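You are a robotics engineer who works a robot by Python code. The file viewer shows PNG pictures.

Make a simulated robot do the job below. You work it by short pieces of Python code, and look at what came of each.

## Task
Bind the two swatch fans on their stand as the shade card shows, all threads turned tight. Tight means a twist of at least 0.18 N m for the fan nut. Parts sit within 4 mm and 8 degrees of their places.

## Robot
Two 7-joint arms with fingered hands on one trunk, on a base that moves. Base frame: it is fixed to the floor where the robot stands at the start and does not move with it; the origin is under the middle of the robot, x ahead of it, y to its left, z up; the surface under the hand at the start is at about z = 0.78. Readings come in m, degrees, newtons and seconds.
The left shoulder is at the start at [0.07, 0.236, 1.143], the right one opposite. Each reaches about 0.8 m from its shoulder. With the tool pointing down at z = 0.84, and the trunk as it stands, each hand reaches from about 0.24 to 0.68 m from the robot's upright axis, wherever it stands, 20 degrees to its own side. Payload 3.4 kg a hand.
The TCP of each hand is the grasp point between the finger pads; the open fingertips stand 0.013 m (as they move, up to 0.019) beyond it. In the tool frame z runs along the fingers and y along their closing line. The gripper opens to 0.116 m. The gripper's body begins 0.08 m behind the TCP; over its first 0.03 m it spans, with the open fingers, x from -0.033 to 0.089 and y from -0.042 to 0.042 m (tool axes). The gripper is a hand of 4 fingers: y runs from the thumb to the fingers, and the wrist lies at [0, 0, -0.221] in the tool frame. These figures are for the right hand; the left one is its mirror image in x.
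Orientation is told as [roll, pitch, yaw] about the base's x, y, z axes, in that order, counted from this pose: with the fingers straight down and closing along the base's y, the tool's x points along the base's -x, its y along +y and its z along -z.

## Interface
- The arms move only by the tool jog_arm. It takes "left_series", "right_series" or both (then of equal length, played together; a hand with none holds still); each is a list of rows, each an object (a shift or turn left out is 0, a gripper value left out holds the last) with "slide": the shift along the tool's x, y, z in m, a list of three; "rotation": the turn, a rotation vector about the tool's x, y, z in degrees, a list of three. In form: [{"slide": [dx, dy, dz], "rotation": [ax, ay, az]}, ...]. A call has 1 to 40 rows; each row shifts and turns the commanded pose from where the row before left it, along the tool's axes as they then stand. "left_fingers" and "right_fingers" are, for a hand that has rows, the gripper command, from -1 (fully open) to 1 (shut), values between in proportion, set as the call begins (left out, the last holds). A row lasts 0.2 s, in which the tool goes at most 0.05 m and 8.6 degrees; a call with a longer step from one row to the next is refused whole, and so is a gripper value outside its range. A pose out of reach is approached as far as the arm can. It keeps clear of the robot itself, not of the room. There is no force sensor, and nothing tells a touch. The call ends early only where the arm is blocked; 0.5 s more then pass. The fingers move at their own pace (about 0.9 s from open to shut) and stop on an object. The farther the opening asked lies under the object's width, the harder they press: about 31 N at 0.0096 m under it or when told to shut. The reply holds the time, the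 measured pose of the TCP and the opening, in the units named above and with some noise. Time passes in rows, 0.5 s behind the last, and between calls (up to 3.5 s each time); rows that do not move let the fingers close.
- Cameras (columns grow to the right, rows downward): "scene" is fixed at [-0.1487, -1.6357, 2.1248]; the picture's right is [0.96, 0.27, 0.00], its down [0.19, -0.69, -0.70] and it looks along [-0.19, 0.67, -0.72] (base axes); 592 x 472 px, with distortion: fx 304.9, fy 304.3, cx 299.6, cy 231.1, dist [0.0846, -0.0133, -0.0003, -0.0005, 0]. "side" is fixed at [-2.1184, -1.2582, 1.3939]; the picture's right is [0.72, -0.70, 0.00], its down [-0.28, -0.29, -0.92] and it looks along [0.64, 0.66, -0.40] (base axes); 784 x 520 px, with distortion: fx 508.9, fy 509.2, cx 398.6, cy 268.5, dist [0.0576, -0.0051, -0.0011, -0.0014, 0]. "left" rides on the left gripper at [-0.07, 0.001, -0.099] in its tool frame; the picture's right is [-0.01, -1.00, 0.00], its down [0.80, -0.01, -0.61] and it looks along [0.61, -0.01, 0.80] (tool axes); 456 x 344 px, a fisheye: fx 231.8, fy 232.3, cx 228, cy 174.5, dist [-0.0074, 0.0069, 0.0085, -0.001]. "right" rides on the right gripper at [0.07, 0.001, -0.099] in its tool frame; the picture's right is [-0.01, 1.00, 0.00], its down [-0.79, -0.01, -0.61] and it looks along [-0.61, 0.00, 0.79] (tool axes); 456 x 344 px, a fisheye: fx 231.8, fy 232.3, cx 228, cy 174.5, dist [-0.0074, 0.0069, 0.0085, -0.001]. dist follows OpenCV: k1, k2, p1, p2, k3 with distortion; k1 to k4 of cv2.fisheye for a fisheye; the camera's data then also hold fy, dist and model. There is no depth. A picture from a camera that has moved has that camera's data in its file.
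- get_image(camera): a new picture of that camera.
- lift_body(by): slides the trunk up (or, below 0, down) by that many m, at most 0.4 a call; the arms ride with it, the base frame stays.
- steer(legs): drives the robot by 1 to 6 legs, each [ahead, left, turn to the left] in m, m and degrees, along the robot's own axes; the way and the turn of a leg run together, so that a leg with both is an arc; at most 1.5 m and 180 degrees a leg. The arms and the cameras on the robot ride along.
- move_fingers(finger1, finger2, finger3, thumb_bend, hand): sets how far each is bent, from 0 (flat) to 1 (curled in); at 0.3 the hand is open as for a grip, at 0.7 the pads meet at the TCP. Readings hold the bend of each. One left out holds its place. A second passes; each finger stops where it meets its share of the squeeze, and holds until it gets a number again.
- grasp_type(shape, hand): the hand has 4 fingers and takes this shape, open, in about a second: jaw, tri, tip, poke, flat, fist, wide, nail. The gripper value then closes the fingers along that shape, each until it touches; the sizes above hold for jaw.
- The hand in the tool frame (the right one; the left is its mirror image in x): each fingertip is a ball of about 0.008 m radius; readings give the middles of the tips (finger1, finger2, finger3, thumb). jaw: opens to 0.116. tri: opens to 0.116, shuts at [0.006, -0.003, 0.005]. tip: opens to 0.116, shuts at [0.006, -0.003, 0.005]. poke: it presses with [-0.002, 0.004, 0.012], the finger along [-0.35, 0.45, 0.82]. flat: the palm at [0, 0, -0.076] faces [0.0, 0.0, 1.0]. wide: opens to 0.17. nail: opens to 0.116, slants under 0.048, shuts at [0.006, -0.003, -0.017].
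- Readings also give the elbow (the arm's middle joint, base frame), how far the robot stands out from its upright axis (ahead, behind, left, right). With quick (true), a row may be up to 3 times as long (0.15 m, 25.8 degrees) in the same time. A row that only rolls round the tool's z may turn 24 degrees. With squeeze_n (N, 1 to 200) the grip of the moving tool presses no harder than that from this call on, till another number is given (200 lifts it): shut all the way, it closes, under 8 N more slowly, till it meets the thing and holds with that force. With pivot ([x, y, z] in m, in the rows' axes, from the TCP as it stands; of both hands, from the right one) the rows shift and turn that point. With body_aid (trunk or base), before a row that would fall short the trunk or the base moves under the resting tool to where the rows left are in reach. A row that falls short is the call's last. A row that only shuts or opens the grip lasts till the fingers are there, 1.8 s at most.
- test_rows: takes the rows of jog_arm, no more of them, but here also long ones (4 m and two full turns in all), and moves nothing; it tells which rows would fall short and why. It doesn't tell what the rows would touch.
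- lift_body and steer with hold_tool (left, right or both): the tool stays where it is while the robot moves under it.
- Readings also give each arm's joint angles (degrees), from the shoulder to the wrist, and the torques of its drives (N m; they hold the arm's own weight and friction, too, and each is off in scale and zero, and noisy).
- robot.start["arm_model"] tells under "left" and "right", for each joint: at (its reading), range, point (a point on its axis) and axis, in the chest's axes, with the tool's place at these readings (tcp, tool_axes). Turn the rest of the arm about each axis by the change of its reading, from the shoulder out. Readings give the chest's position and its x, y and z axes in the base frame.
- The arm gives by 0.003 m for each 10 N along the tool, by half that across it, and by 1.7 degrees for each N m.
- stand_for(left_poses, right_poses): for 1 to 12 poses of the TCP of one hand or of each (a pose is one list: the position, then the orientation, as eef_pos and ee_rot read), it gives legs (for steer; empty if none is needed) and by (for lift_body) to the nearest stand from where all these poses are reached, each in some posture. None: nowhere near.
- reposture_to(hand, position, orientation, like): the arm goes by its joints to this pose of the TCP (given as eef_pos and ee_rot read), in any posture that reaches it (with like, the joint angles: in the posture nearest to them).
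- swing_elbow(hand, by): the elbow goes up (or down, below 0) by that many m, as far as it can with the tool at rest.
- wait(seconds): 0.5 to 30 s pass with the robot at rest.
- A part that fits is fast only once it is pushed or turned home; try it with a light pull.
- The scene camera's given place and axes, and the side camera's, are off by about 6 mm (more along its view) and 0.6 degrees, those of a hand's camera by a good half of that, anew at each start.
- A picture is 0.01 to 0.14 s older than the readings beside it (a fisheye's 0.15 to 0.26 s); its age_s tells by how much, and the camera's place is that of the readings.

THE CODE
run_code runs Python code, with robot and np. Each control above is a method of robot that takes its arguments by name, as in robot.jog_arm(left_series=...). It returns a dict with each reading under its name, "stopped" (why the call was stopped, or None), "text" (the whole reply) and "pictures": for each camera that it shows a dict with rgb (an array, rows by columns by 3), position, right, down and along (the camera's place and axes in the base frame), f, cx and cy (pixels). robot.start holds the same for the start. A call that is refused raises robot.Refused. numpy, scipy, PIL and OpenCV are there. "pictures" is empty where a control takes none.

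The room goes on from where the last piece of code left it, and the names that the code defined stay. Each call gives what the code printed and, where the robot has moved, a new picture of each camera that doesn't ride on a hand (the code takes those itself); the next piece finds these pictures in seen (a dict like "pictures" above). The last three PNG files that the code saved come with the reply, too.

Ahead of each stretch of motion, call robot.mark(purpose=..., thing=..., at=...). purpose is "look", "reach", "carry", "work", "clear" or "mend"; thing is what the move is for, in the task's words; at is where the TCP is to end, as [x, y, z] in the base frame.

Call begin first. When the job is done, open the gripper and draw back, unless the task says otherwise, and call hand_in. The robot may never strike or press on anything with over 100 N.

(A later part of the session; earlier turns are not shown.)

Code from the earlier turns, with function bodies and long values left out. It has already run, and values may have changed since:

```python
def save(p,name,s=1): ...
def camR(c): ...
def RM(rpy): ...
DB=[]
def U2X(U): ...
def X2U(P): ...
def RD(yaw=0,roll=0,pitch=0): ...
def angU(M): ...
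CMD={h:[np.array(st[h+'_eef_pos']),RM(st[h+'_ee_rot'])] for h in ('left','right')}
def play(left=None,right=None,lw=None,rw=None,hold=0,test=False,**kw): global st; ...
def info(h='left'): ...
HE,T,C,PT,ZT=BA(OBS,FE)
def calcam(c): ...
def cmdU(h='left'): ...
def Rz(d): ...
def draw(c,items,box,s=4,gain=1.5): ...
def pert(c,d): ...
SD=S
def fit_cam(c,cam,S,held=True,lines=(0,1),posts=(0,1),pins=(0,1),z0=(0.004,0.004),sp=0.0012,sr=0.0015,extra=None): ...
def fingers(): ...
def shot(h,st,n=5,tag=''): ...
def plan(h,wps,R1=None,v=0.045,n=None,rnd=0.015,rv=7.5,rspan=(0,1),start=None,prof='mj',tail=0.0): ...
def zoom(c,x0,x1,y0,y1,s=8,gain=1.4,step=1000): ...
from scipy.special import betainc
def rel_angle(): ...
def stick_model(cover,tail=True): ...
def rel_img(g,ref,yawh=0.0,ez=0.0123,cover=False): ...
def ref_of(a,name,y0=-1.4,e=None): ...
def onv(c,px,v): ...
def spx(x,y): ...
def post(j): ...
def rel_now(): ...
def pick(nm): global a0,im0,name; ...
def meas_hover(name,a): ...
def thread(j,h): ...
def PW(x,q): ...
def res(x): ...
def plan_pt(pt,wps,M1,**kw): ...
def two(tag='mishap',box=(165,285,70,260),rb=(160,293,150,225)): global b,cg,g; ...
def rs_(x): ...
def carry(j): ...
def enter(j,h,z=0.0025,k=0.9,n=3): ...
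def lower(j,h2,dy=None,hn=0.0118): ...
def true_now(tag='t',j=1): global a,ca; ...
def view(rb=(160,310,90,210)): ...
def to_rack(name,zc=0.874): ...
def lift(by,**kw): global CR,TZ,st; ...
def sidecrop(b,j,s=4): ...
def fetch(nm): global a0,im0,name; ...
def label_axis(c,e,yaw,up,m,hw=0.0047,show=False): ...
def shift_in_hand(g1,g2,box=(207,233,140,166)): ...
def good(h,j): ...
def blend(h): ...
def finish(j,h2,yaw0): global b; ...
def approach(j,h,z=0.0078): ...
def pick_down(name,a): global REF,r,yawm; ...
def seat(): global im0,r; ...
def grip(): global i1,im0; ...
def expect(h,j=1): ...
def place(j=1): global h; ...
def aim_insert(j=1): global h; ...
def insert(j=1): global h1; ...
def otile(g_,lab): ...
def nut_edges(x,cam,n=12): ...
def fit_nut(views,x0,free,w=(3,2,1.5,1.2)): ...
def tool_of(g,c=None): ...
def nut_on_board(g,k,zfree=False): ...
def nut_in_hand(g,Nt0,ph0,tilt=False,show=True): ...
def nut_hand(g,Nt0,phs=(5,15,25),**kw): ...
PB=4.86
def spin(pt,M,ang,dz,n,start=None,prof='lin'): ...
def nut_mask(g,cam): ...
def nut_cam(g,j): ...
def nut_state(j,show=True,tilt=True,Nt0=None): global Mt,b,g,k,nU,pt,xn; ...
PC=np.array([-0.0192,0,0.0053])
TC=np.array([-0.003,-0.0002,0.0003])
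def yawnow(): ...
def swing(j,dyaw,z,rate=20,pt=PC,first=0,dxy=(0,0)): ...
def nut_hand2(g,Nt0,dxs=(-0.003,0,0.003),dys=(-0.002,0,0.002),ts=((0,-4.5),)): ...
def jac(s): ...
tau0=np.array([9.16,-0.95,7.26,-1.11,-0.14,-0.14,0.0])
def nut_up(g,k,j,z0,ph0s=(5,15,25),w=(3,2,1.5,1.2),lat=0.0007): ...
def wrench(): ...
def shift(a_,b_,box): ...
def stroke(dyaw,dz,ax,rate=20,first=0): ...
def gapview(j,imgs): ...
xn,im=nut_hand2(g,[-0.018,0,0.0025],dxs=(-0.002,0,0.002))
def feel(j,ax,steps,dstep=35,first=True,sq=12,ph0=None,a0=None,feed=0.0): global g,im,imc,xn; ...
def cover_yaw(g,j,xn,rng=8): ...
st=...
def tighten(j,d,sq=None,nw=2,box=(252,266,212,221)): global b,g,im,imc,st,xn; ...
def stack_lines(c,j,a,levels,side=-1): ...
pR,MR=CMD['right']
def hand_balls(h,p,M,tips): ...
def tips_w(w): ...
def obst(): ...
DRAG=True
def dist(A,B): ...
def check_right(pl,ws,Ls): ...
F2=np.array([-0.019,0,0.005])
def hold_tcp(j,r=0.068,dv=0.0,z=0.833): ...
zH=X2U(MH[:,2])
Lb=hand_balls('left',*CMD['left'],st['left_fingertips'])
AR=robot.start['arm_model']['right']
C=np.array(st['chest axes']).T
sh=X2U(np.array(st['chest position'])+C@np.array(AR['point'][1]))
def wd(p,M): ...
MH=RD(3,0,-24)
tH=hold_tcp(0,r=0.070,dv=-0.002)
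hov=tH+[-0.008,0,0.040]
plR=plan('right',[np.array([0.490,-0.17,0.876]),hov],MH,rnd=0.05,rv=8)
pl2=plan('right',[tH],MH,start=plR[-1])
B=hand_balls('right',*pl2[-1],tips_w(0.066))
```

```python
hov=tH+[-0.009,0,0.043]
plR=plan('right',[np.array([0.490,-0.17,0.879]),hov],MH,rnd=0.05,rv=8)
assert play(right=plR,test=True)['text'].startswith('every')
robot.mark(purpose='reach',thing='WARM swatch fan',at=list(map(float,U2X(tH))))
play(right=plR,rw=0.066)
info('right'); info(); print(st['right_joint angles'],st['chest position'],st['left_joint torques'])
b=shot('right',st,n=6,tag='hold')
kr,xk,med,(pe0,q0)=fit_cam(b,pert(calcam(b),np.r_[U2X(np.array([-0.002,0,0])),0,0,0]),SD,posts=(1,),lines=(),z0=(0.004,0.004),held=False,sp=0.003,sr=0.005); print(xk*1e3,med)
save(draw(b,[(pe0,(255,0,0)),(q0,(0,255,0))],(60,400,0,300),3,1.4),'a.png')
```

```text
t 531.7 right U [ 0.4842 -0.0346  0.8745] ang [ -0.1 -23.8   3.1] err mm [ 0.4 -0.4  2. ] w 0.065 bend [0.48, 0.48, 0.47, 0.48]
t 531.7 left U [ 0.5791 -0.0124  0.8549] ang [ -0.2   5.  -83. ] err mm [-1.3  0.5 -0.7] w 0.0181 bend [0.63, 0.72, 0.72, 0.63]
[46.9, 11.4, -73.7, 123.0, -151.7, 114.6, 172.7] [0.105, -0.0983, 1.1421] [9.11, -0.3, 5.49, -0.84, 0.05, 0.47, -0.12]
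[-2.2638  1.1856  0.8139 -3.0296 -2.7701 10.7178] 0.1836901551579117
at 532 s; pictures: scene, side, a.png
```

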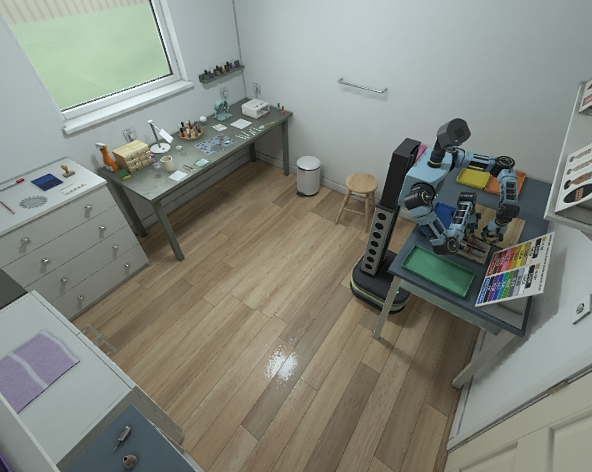

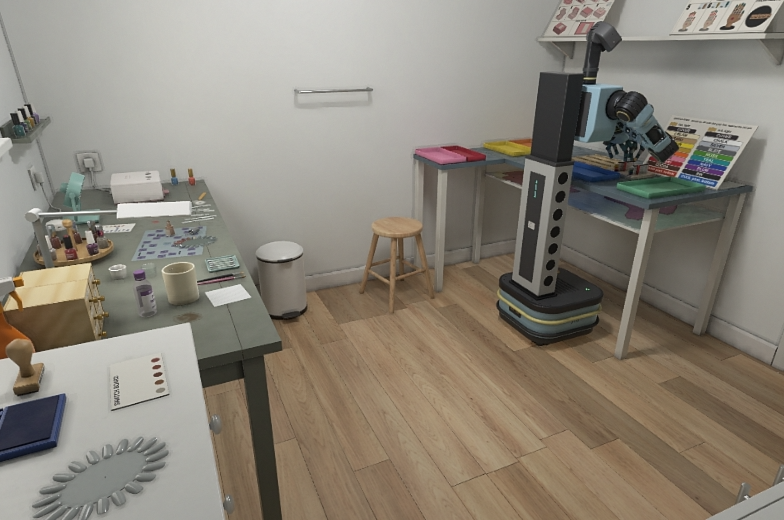

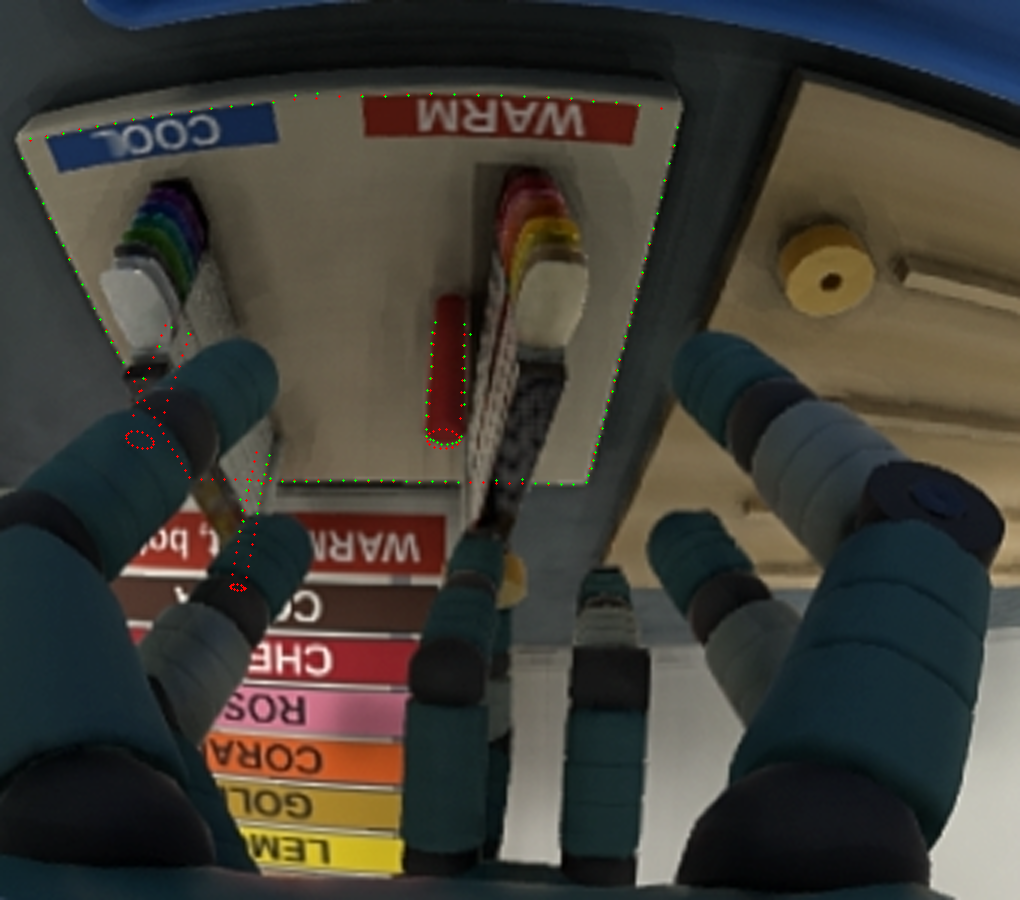

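```python
def right_true(b,j=0):
    kr,xk,med,pts=fit_cam(b,pert(calcam(b),np.r_[U2X(np.array([-0.004,0.001,0])),0,0,0]),SD,posts=(),lines=(),z0=(0.004,0.004),held=False,sp=0.003,sr=0.005)
    Mt=camR(kr)@HE['right'][1].T; pt=kr['position']-Mt@HE['right'][0]; T=X2U(pt+b['tips']@Mt.T)
    print('right true-cmd',((X2U(pt)-cmdU('right'))*1e3).round(1),'ang',angU(Mt).round(1),'fit %.2f'%med); print(((T-np.r_[post(j)[:2],0])*1e3).round(1).tolist()); return kr,X2U(pt)-cmdU('right')
kr,dR=right_true(b)
tH2=np.array([post(0)[0]-0.069,post(0)[1]-0.001,0.833])-X2U(MH@F2)-dR*[1,1,0.5]
pl2=plan('right',[tH2],MH,v=0.025); print(tH2,len(pl2)); r=play(right=pl2,test=True)['text']; print(r.split('\n')[0])
if r.startswith('every'):
    play(right=pl2); info('right'); print(st['right_joint angles'],st['right_joint torques'],st['left_joint torques'])
    b=shot('right',st,n=6,tag='hold'); kr,dR=right_true(b)
    save(zoom(b,100,380,20,260,3,1.6),'a.png')
```

```text
right true-cmd [-3.8 -1.1  1.9] ang [  0.1 -23.9   3.6] fit 0.17
[[-117.5, 35.8, 862.1], [-82.9, 38.4, 877.6], [-76.8, -43.6, 877.4], [-112.8, -45.7, 863.3]]
[ 0.4946 -0.0322  0.8289] 4
every row is in reach
t 533.2 right U [ 0.4958 -0.0316  0.829 ] ang [ -0.1 -23.7   3.1] err mm [1.2 0.6 0.1] w 0.065 bend [0.48, 0.48, 0.47, 0.48]
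[44.6, 13.5, -77.2, 118.1, -155.5, 106.8, 171.7] [7.41, -1.8, 4.62, 3.82, -0.25, -0.17, -0.07] [8.8, -0.74, 6.3, -0.68, 0.09, 0.47, -0.14]
right true-cmd [-2.9  0.4  0.7] ang [ -0.2 -22.7   3.8] fit 0.36
[[-106.1, 39.1, 817.3], [-71.2, 41.8, 832.1], [-65.1, -40.1, 832.4], [-101.3, -42.3, 819.0]]
at 533 s; pictures: scene, side, a.png
```

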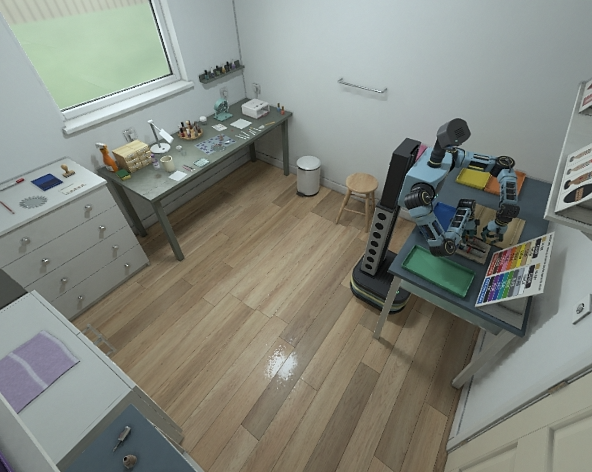

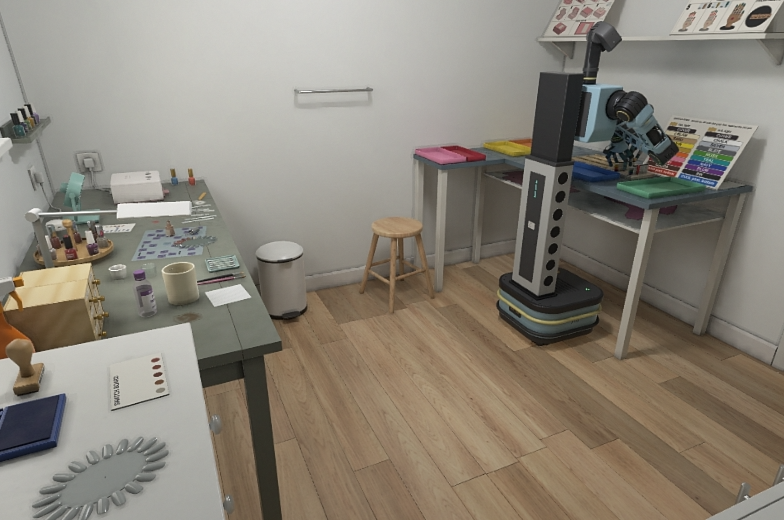

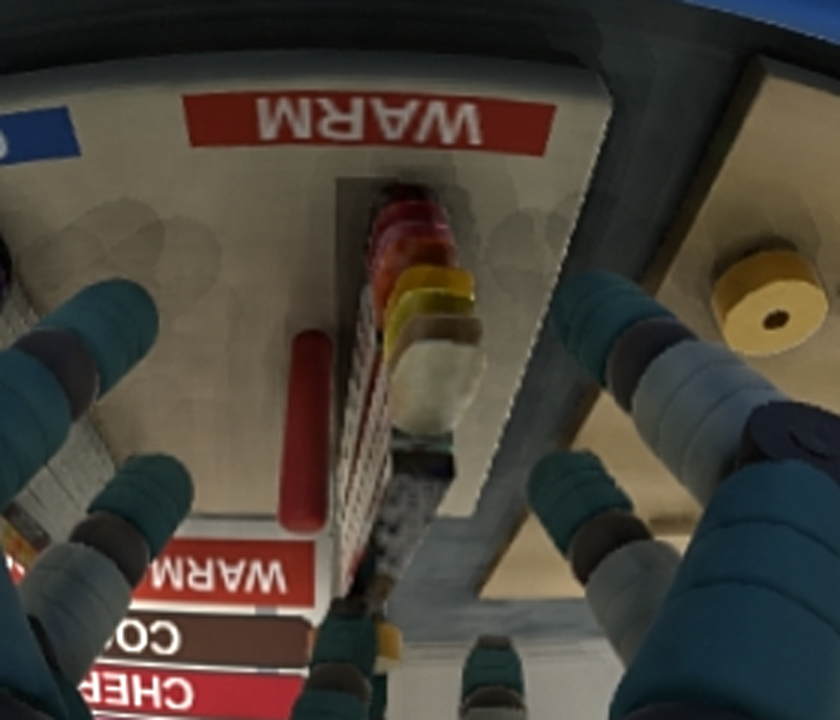

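```python
robot.mark(purpose='work',thing='WARM swatch fan',at=list(map(float,CMD['right'][0])))
st=robot.move_fingers(finger2=0.70,hand='right')
def rlook(j=0):
    global b,kr
    info('right'); print(st['right_joint torques'],'L',st['left_joint torques'])
    b=shot('right',st,n=6,tag='hold'); kr,dR=right_true(b,j)
    save(zoom(b,130,350,30,250,3,1.7),'a.png')
rlook()
g=shot('left',st,n=5,tag='tight'); xn,im=nut_hand2(g,xn[:3],dxs=(-0.001,0.001),dys=(0,)); print(cover_yaw(g,0,xn,rng=12)[:3])
```

```text
t 534.8 right U [ 0.4943 -0.0312  0.8306] ang [  0.1 -24.    3.1] err mm [-0.4  1.   1.7] w 0.0666 bend [0.48, 0.69, 0.47, 0.48]
[7.6, -0.93, 4.41, 2.62, -0.29, 0.32, -0.06] L [4.27, -1.23, 0.04, -0.24, 0.37, 0.03, 0.01]
right true-cmd [-3.7  1.5  0.9] ang [ -0.3 -22.9   3.8] fit 0.31
[[-106.9, 40.2, 817.4], [-70.1, 11.4, 832.3], [-65.9, -39.1, 832.7], [-102.1, -41.3, 819.2]]
nut in tool [-17.5   0.2   7.6] phase 6.9 tilt [-1.6 19.6] fit 0.20 sc 30
(np.float64(0.25), np.float64(20.471393540204485), np.int64(41))
at 535 s; pictures: scene, side, a.png
```

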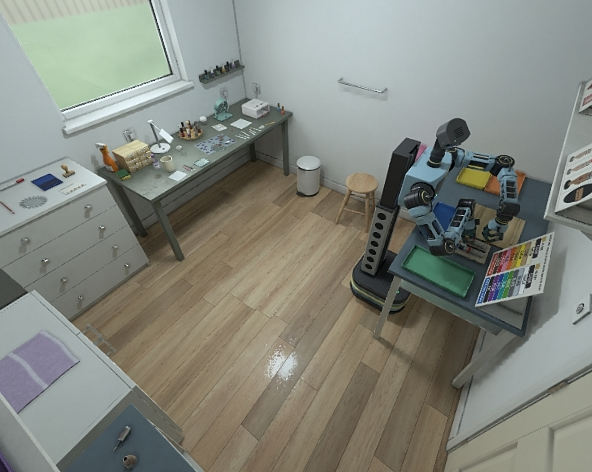

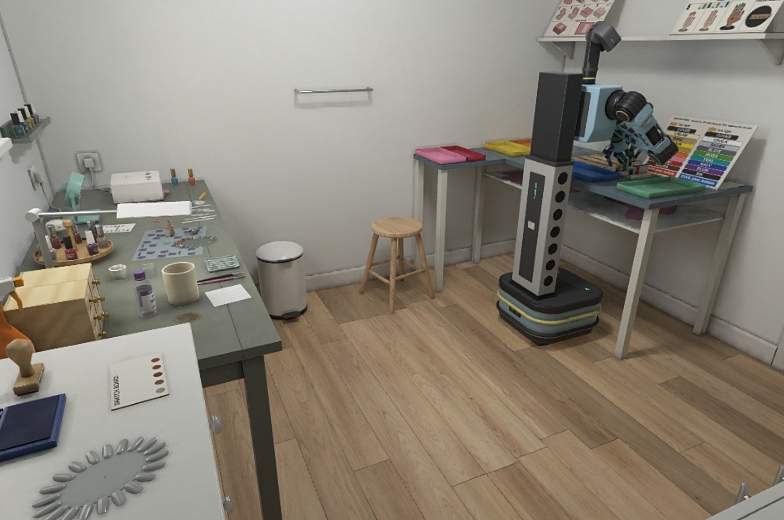

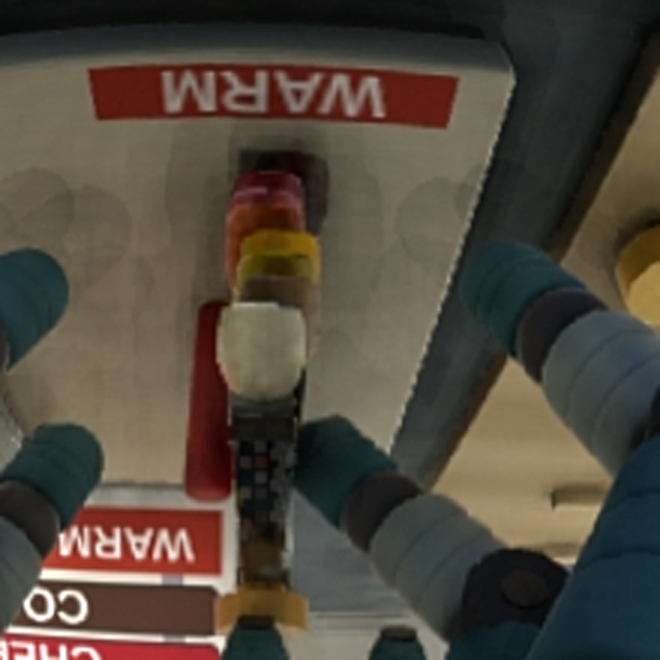

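```python
info(); wrench(); print(fingers())
g=shot('left',st,n=8,tag='tight')
save(zoom(g,140,400,60,230,4,1.7),'a.png')
save(zoom(b,170,290,190,290,7,1.9)[::-1,::-1].copy(),'b.png')
```

```text
t 534.8 left U [ 0.5801 -0.0133  0.8618] ang [  0.3   4.  -82.9] err mm [-0.2 -0.4  6.2] w 0.0131 bend [0.69, 0.72, 0.72, 0.66]
F [ 2.3 -1.6 16. ] j7 0.01
[[9.9, 1.7], [4.6, 0.1], [-5.2, 1.2], [-10.5, 2.1]]
at 535 s; pictures: a.png, b.png
```

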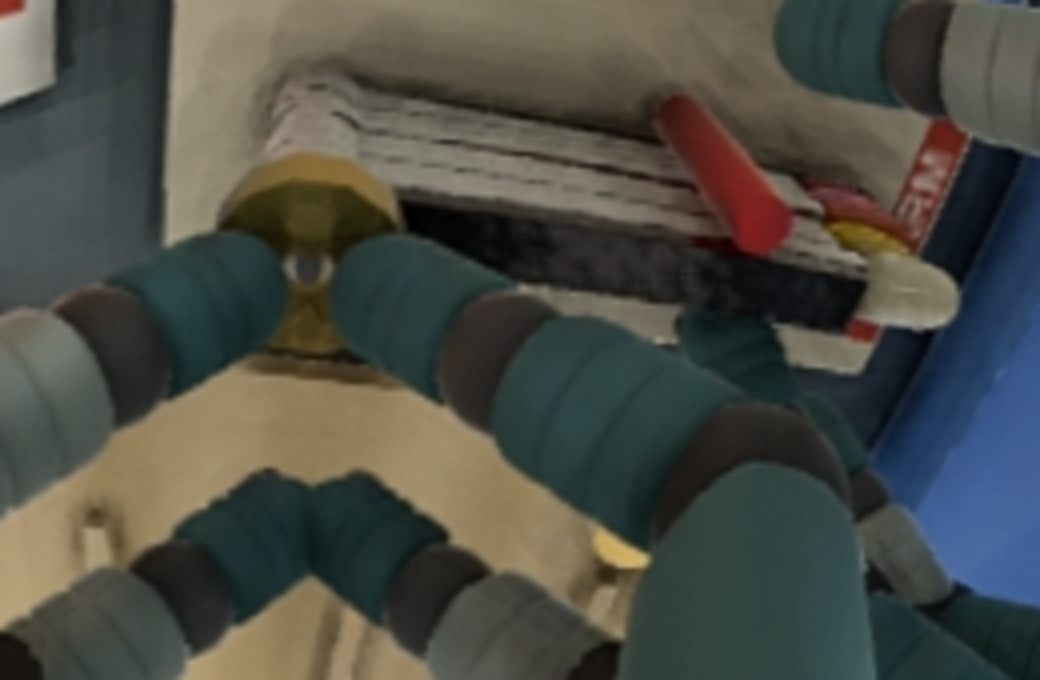

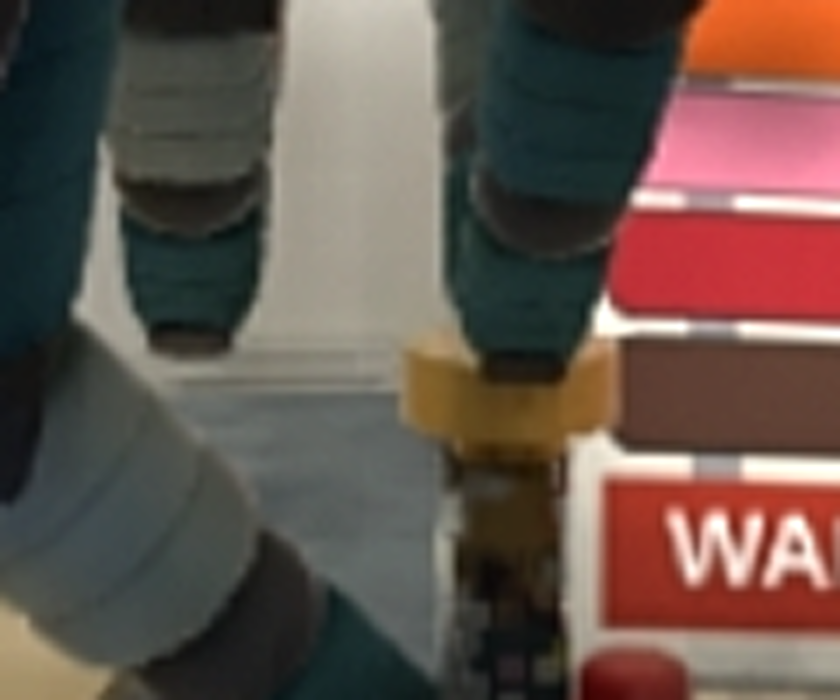

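```python
robot.mark(purpose='mend',thing='fan nut',at=list(map(float,U2X(np.r_[post(0)[:2],0.846]))))
p,M=CMD['left']; up=(p+[0,0,0.005],M.copy())
o0=X2U(up[0]+M@PC); o1=np.r_[post(0)[:2],0.8462]-TC
pl=[up,up,up]; n=9; f=betainc(2,2,np.arange(1,n+1)/n)
for x_ in f:
    M2=Rz(107*x_)@M; o=o0+(o1-o0)*[x_,x_,np.clip((x_-0.45)/0.55,0,1)]; pl.append((U2X(o)-M2@PC,M2))
Rb=hand_balls('right',*CMD['right'],st['right_fingertips'])
print([round(dist(Rb,hand_balls('left',p_,M_,tips_w(0.04)))*1e3) for p_,M_ in pl])
r=play(pl,test=True)['text']; print(r.split('\n')[0])
if r.startswith('every'):
    play(pl,lw=0.040,quick=True); info(); wrench()
    g=shot('left',st,n=5,tag='tight'); xn,im=nut_hand2(g,[-0.018,0,0.0],dxs=(-0.002,0,0.002)); ya=angU(RM(st['left_ee_rot']))[2]; print('world phase',(xn[3]+ya)%30, cover_yaw(g,0,xn)[:3])
    save(im,'a.png')
```

```text
[20, 20, 20, 19, 17, 14, 15, 17, 17, 13, 10, 9]
every row is in reach
t 538.4 left U [ 0.5655 -0.0385  0.8522] ang [-0.1  5.  23.8] err mm [ 0.4  0.2 -0.6] w 0.0406 bend [0.56, 0.56, 0.56, 0.56]
F [ 0.7  0.3 -0.3] j7 -0.03
nut in tool [-18.   -0.6  -0.3] phase 21.6 tilt [ 0.5 -4.3] fit 0.18 sc 66
world phase 15.376461032346185 (np.float64(0.5), np.float64(19.291815092325795), np.int64(46))
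at 538 s; pictures: scene, side, a.png
```

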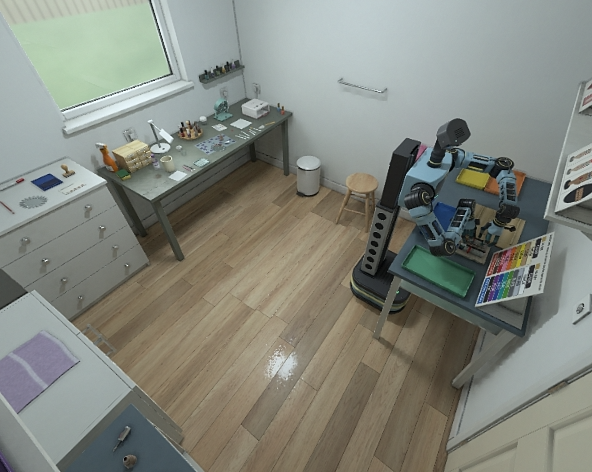

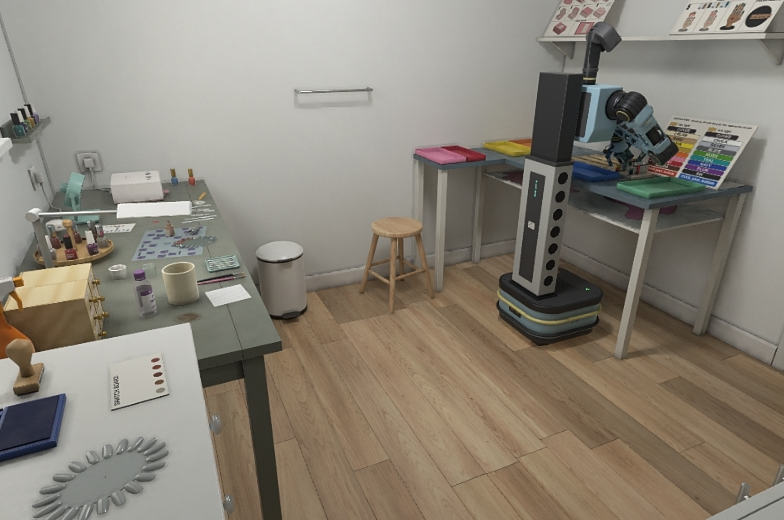

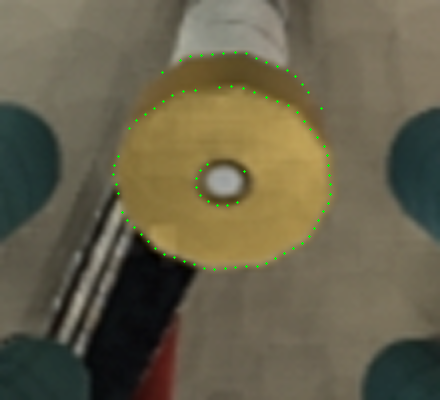

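```python
ax=np.array([-0.0186,0,0.0053])
robot.mark(purpose='work',thing='fan nut',at=list(map(float,CMD['left'][0])))
tighten(0,14,sq=16,nw=1)
print(st['right_joint torques'],st['right_bend'])
save(np.hstack([zoom(g,150,290,90,260,3,1.6),zoom(b,160,300,60,230,3,1.7)]),'a.png')
```

```text
t 541.0 yaw 10.1 nut [-18.3   0.3   3.5] ph 7.3 world 17.4 sc 38 cover -6.25 (19,24) j7 [0.0, 0.03] mean 0.01
F [ 2.1  0.3 10.5] j7 0.03
[[14.0, 2.9], [7.9, 1.9], [0.0, -2.5], [-14.5, 2.9]]
[6.92, -0.28, 3.8, 2.2, -0.13, 0.54, -0.05] [0.48, 0.69, 0.47, 0.48]
at 541 s; pictures: scene, side, a.png
```

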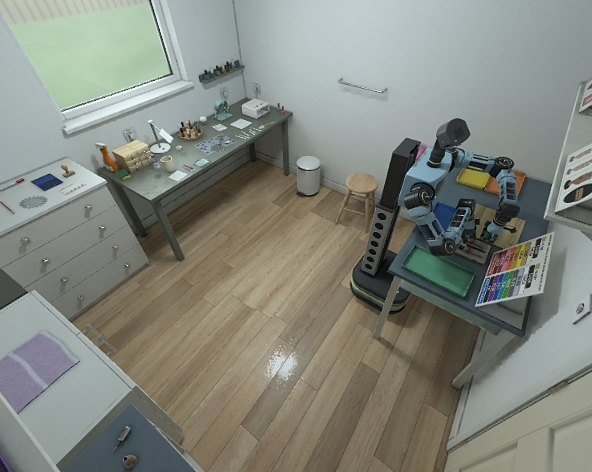

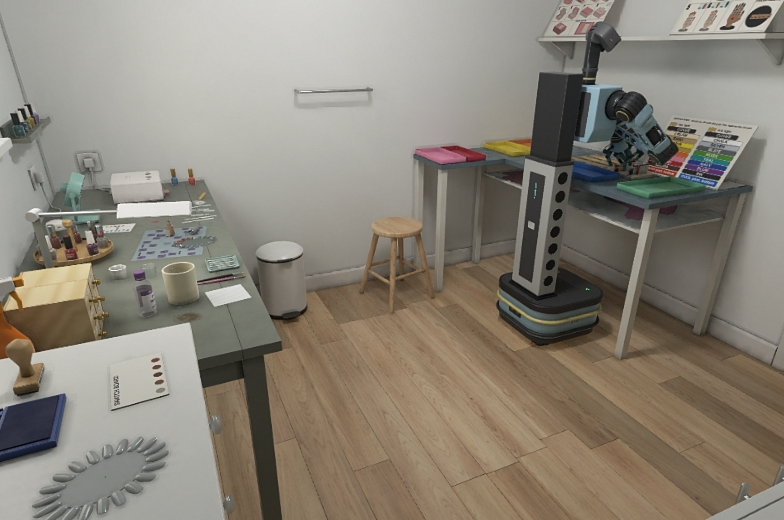

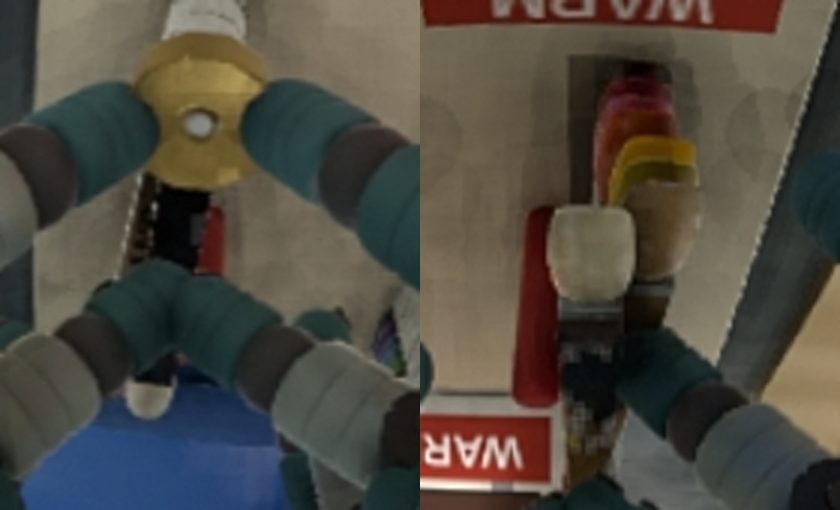

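```python
info(); info('right'); print(st['left_joint torques'])
g=shot('left',st,n=10,tag='tight'); b=shot('right',st,n=10,tag='hold')
save(zoom(g,130,310,90,260,5,1.7),'a.png')
save(zoom(b,140,300,150,292,6,2.2)[::-1,::-1].copy(),'b.png')
H=[c for c in DB if c['tag']=='tight' and c['hand']=='left']; print(len(H))
save(zoom(H[-3],130,310,90,260,5,1.7),'c.png')
```

```text
t 541.0 left U [ 0.5647 -0.0334  0.8553] ang [-0.2  4.6 10.1] err mm [0.9 1.1 2.5] w 0.0163 bend [0.66, 0.71, 0.75, 0.64]
t 541.0 right U [ 0.4949 -0.0304  0.8289] ang [  0.2 -24.    3.1] err mm [0.3 1.8 0. ] w 0.0666 bend [0.48, 0.69, 0.47, 0.48]
[5.45, -0.81, 3.02, -1.07, 0.28, -0.15, 0.03]
7
at 545 s; pictures: a.png, b.png, c.png
```

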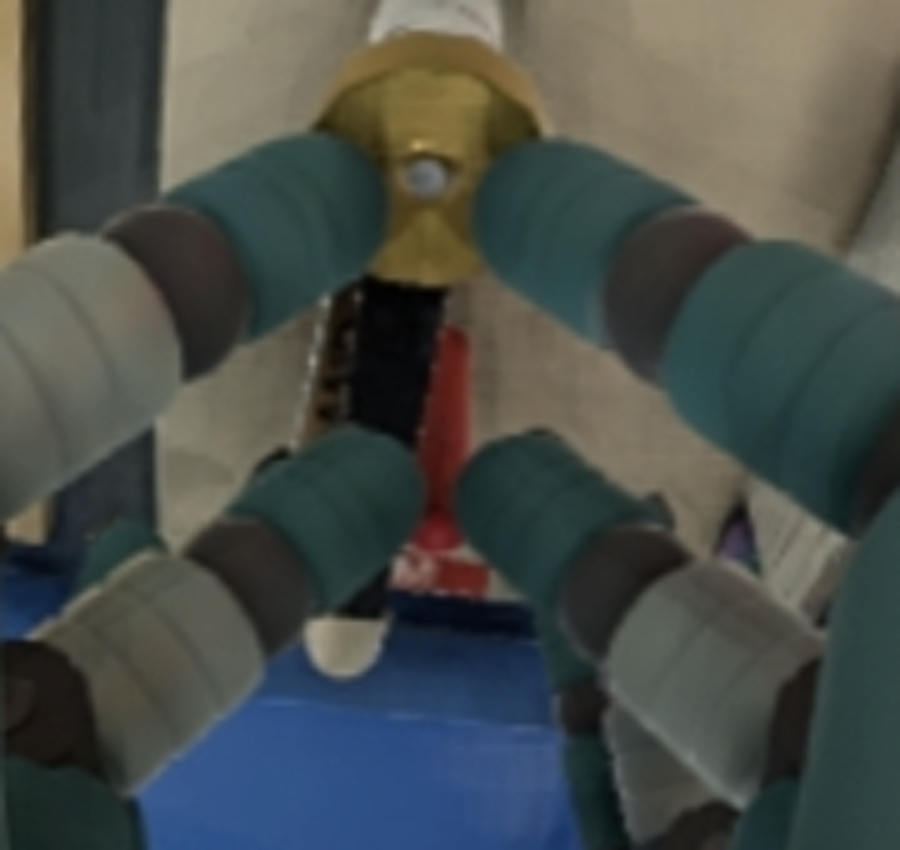

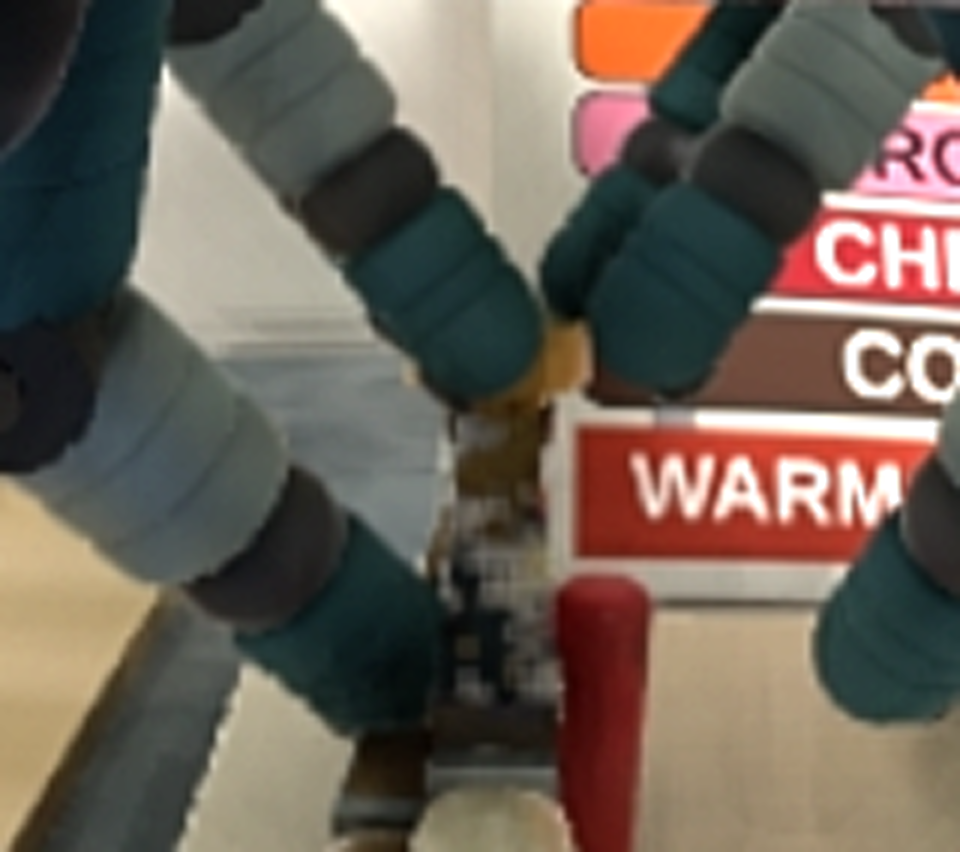

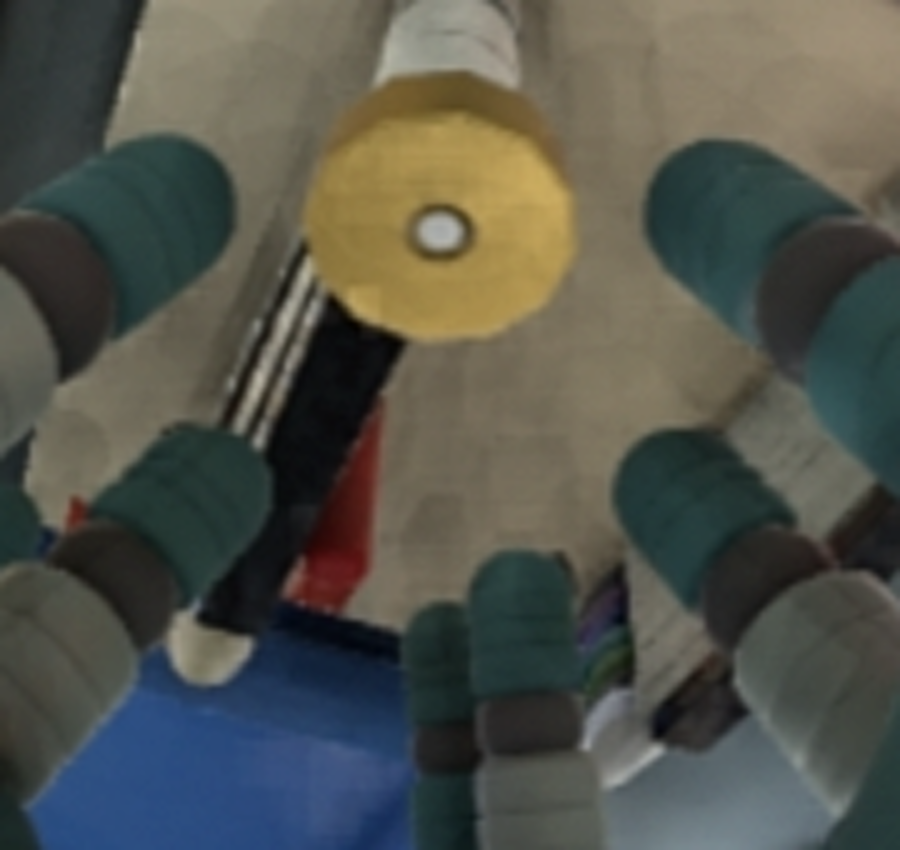

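```python
R_=[c for c in DB if c['hand']=='right' and c['tag'] in('hold',)]+[]
RR=[c for c in DB if c['hand']=='right'][-5:]
print([(c['tag'],c['tips'][1].round(4).tolist()) for c in RR])
save(np.hstack([zoom(c,185,275,70,260,3,2.0)[::-1,::-1] for c in RR[1:]]),'a.png')
```

```text
[('hold', [-0.0185, 0.0412, 0.0049]), ('hold', [-0.0185, 0.0412, 0.0049]), ('hold', [-0.0184, 0.0096, 0.005]), ('nuts', [-0.0184, 0.0096, 0.005]), ('hold', [-0.0184, 0.0096, 0.005])]
at 545 s; pictures: a.png
```

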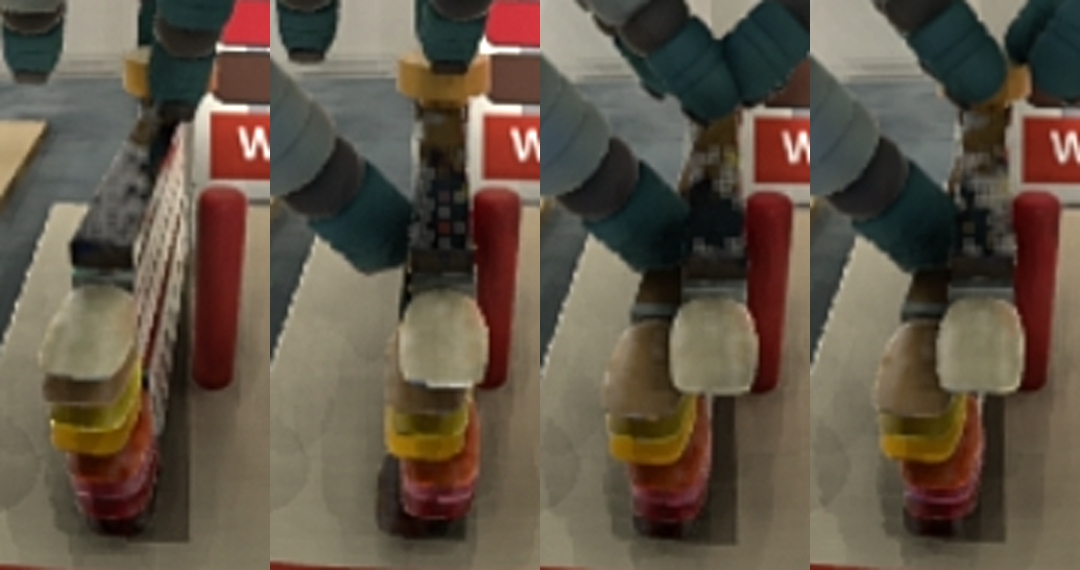

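```python
p,M=CMD['left']
play([(p+[0,0,0.008],M)]*3+[(p+[0,0,0.005],M),(p+[0,0,0.001],M),(p+[0,0,-0.0005],M)],lw=0.040)
info(); wrench()
g=shot('left',st,n=6,tag='tight'); xn,im=nut_hand2(g,[-0.018,0,0.0],dxs=(-0.002,0,0.002)); ya=angU(RM(st['left_ee_rot']))[2]; print('world phase',(xn[3]+ya)%30)
b=shot('right',st,n=6,tag='hold'); print(st['right_joint torques'])
save(np.hstack([zoom(g,160,280,80,270,3,1.3),zoom(b,165,285,70,260,3,2.0)[::-1,::-1]]),'a.png')
```

```text
t 550.3 left U [ 0.563  -0.0339  0.8524] ang [-0.1  4.9 10.2] err mm [-0.8  0.6  0.1] w 0.0392 bend [0.56, 0.56, 0.56, 0.56]
F [0.5 0.5 0.8] j7 0.04
nut in tool [-17.6  -0.   -0.2] phase 7.0 tilt [-0.1 -6.2] fit 0.24 sc 59
world phase 17.154708720988864
[6.77, -0.38, 3.79, 2.28, -0.13, 0.53, -0.03]
at 554 s; pictures: scene, side, a.png
```

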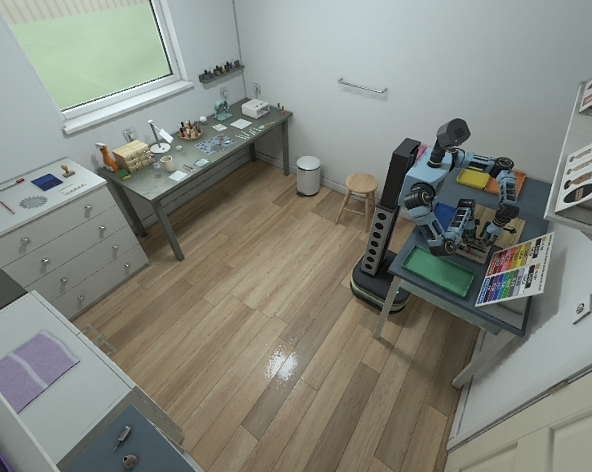

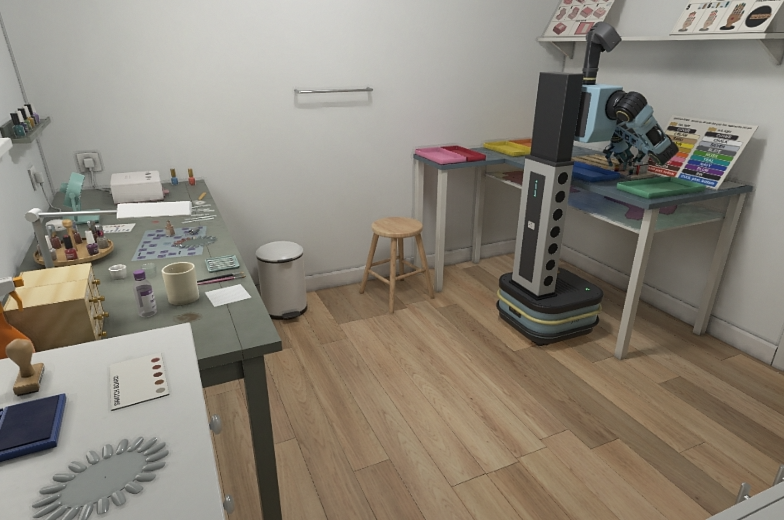

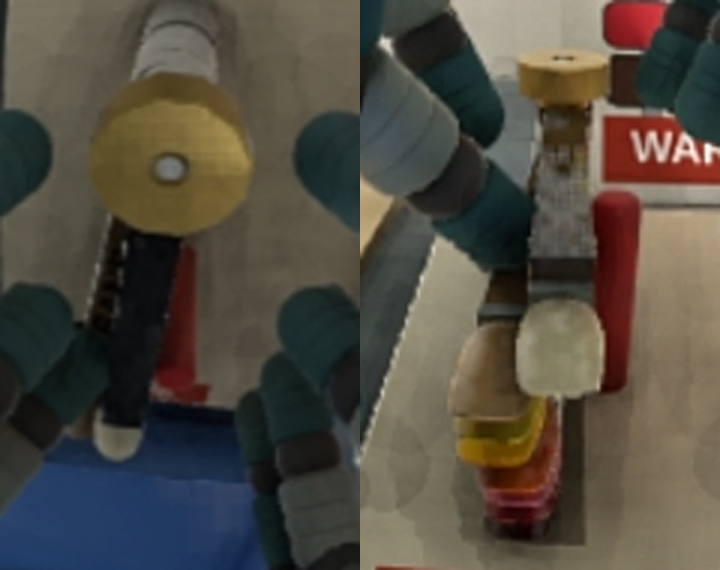

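```python
st=robot.move_fingers(finger2=0.56,hand='right')
b=shot('right',st,n=6,tag='hold'); print(st['t'],st['right_joint torques'])
g=shot('left',st,n=6,tag='tight'); xn,im=nut_hand2(g,[-0.018,0,0.0],dxs=(-0.002,0,0.002)); ya=angU(RM(st['left_ee_rot']))[2]; print('world phase',(xn[3]+ya)%30)
save(np.hstack([zoom(g,160,280,80,270,3,1.3),zoom(b,165,285,70,260,3,2.0)[::-1,::-1]]),'a.png')
```

```text
558.5 [7.63, -2.77, 4.65, 3.73, -0.25, -0.11, -0.08]
nut in tool [-17.6   0.8  -0.7] phase 7.1 tilt [ 2.5 -4.9] fit 0.21 sc 56
world phase 17.152237384973787
at 559 s; pictures: scene, side, a.png
```

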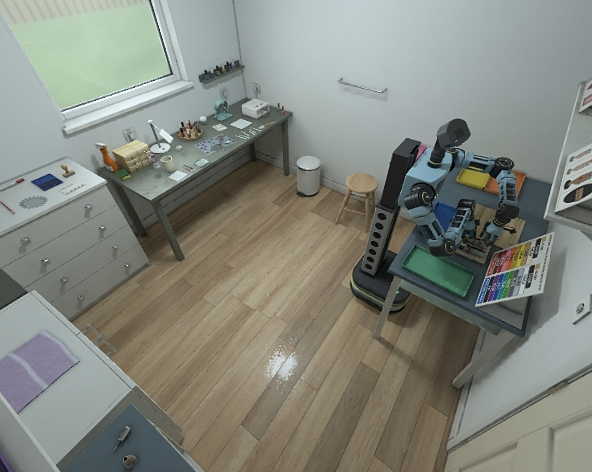

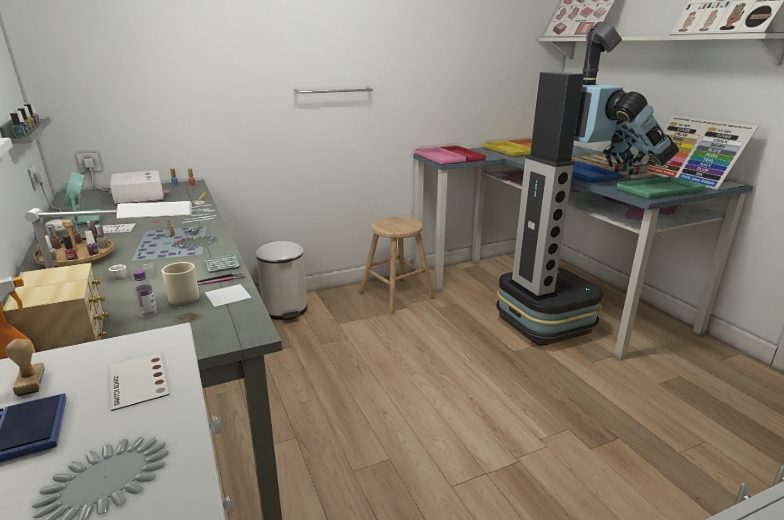

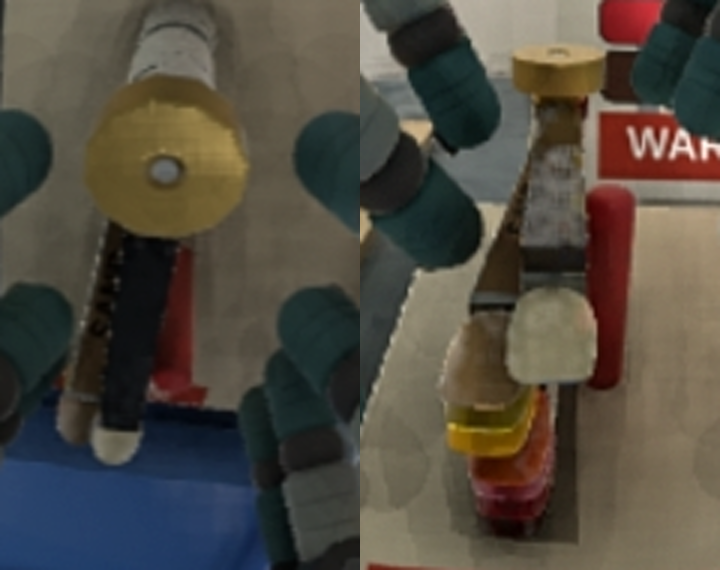

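```python
robot.mark(purpose='work',thing='fan nut',at=list(map(float,U2X(np.r_[post(0)[:2],0.844]))))
p,M=CMD['left']
d=U2X(np.array([0,0,-0.0024]))+M@np.array([0.0008,0.0004,0])
play([(p+d*0.6,M),(p+d,M)],squeeze_n=18)
st=robot.move_fingers(finger1=0.665,thumb_bend=0.665,hand='left')
info(); wrench(); print(fingers())
g=shot('left',st,n=6,tag='tight'); xn,im=nut_hand2(g,[-0.0185,0,-0.002],dxs=(-0.001,0.001),dys=(0,)); ya=angU(RM(st['left_ee_rot']))[2]; print('world phase',(xn[3]+ya)%30)
b=shot('right',st,n=6,tag='hold')
save(np.hstack([zoom(g,160,280,80,270,3,1.3),zoom(b,165,285,70,260,3,2.0)[::-1,::-1]]),'a.png')
```

```text
t 560.6 left U [ 0.5631 -0.0373  0.8473] ang [-0.1  5.   9.8] err mm [ 0.1 -3.  -2.7] w 0.0186 bend [0.61, 0.56, 0.56, 0.66]
F [ 2.2 -8.2 -3.6] j7 0.24
[[20.2, 6.0], [28.0, 4.4], [-28.7, 5.1], [-13.7, 5.6]]
nut in tool [-18.1   2.   -3.7] phase 1.9 tilt [-3.9 -5.8] fit 0.20 sc 40
world phase 11.679324217799683
at 561 s; pictures: scene, side, a.png
```

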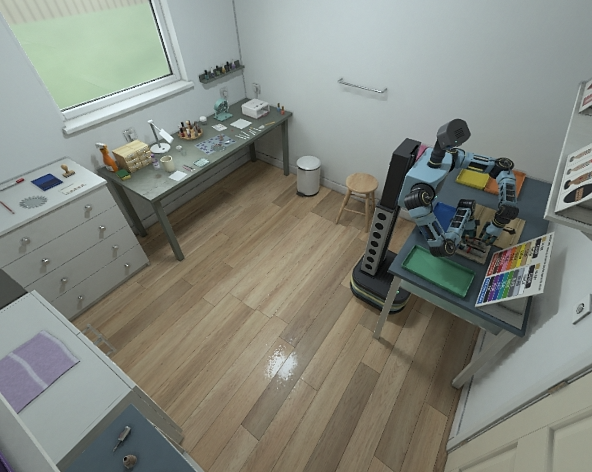

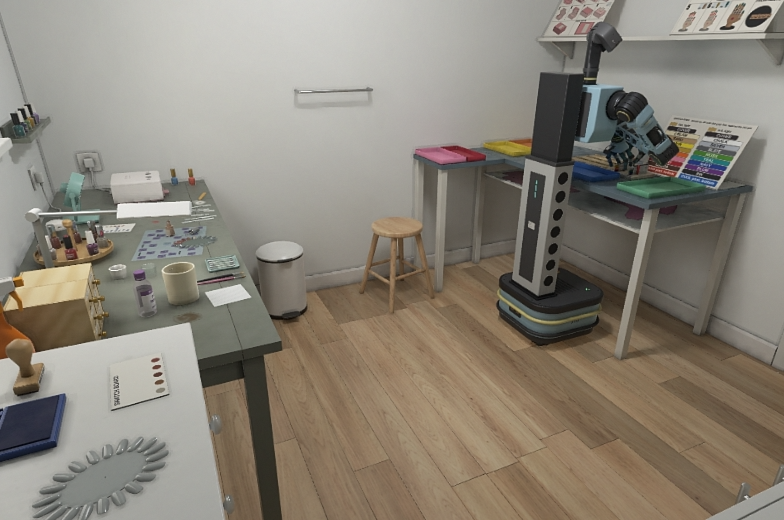

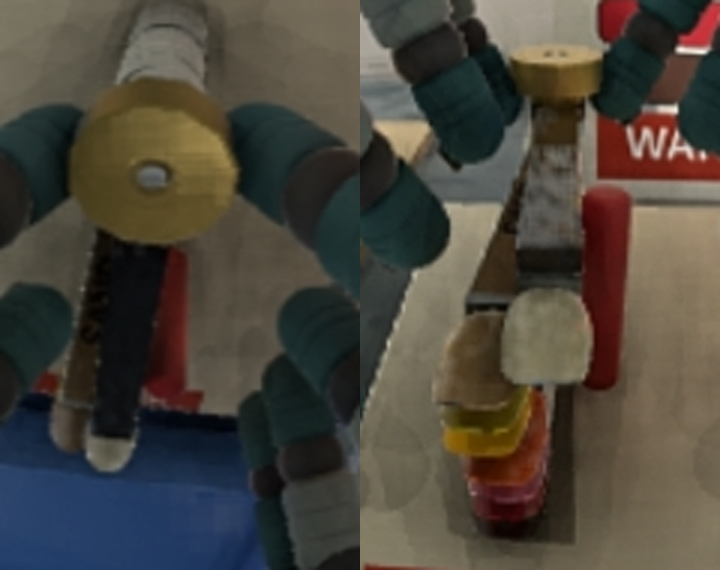

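```python
def nut_torque(s,axt):
    J=jac(s); dt=np.array(s['left_joint torques'])-tau0; W=1/np.array([.7,.7,.6,.6,.15,.15,.05])
    r=X2U(RM(s['left_ee_rot'])@axt); A=np.c_[J[:,:3]+np.cross(J[:,3:],r),J[:,5]]
    y=np.linalg.lstsq(A*W[:,None],-dt*W,rcond=None)[0]; return y
def twist(d,axt,shift=(0,0,0),nw=1,j=0):
    global st,g,b,xn,im
    p,M=CMD['left']; o=p+M@axt; n=max(2,int(np.ceil(abs(d)/7))); pl=[]
    for f in np.arange(1,n+1)/n:
        M2=Rz(-d*f)@M; pl.append((o+U2X(np.array(shift,float))*min(1,2*f)-M2@axt,M2))
    play(pl); Y=[nut_torque(st,axt)]; t7=[st['left_joint torques'][6]]
    for i in range(nw): st=robot.wait(seconds=0.5); Y.append(nut_torque(st,axt)); t7.append(st['left_joint torques'][6])
    g=shot('left',st,n=4,tag='tight'); b=shot('right',st,n=4,tag='hold')
    xn,im=nut_hand2(g,xn[:3],dxs=(-0.001,0.001),dys=(-0.001,0.001)); ya=angU(RM(st['left_ee_rot']))[2]
    info(); print(fingers(),'world phase %.1f'%((xn[3]+ya)%30),'j7',t7); print('F,T',np.array(Y).round(2).tolist())
    save(np.hstack([zoom(g,160,280,80,270,3,1.3),zoom(b,165,285,70,260,3,2.0)[::-1,::-1]]),'a.png')
print(nut_torque(st,np.array([-0.0187,0.002,0.0053])))
twist(22,np.array([-0.0187,0.0022,0.0053]),shift=(0,-0.0027,-0.0005))
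```

```text
[ 2.3385 -7.9238 -3.6709 -0.0742]
nut in tool [-19.7   2.   -5.3] phase 28.5 tilt [ 0.1 -4.2] fit 0.14 sc 51
t 562.6 left U [ 0.5609 -0.0284  0.8465] ang [  0.1   5.3 -12.1] err mm [-1.3  1.6 -3. ] w 0.0193 bend [0.62, 0.56, 0.56, 0.66]
[[19.0, 7.3], [28.0, 4.4], [-28.7, 5.1], [-15.0, 5.8]] world phase 16.4 j7 [-0.12, -0.02]
F,T [[-2.04, 3.25, -2.09, 0.06], [-2.96, 3.56, -3.51, -0.04]]
at 563 s; pictures: scene, side, a.png
```

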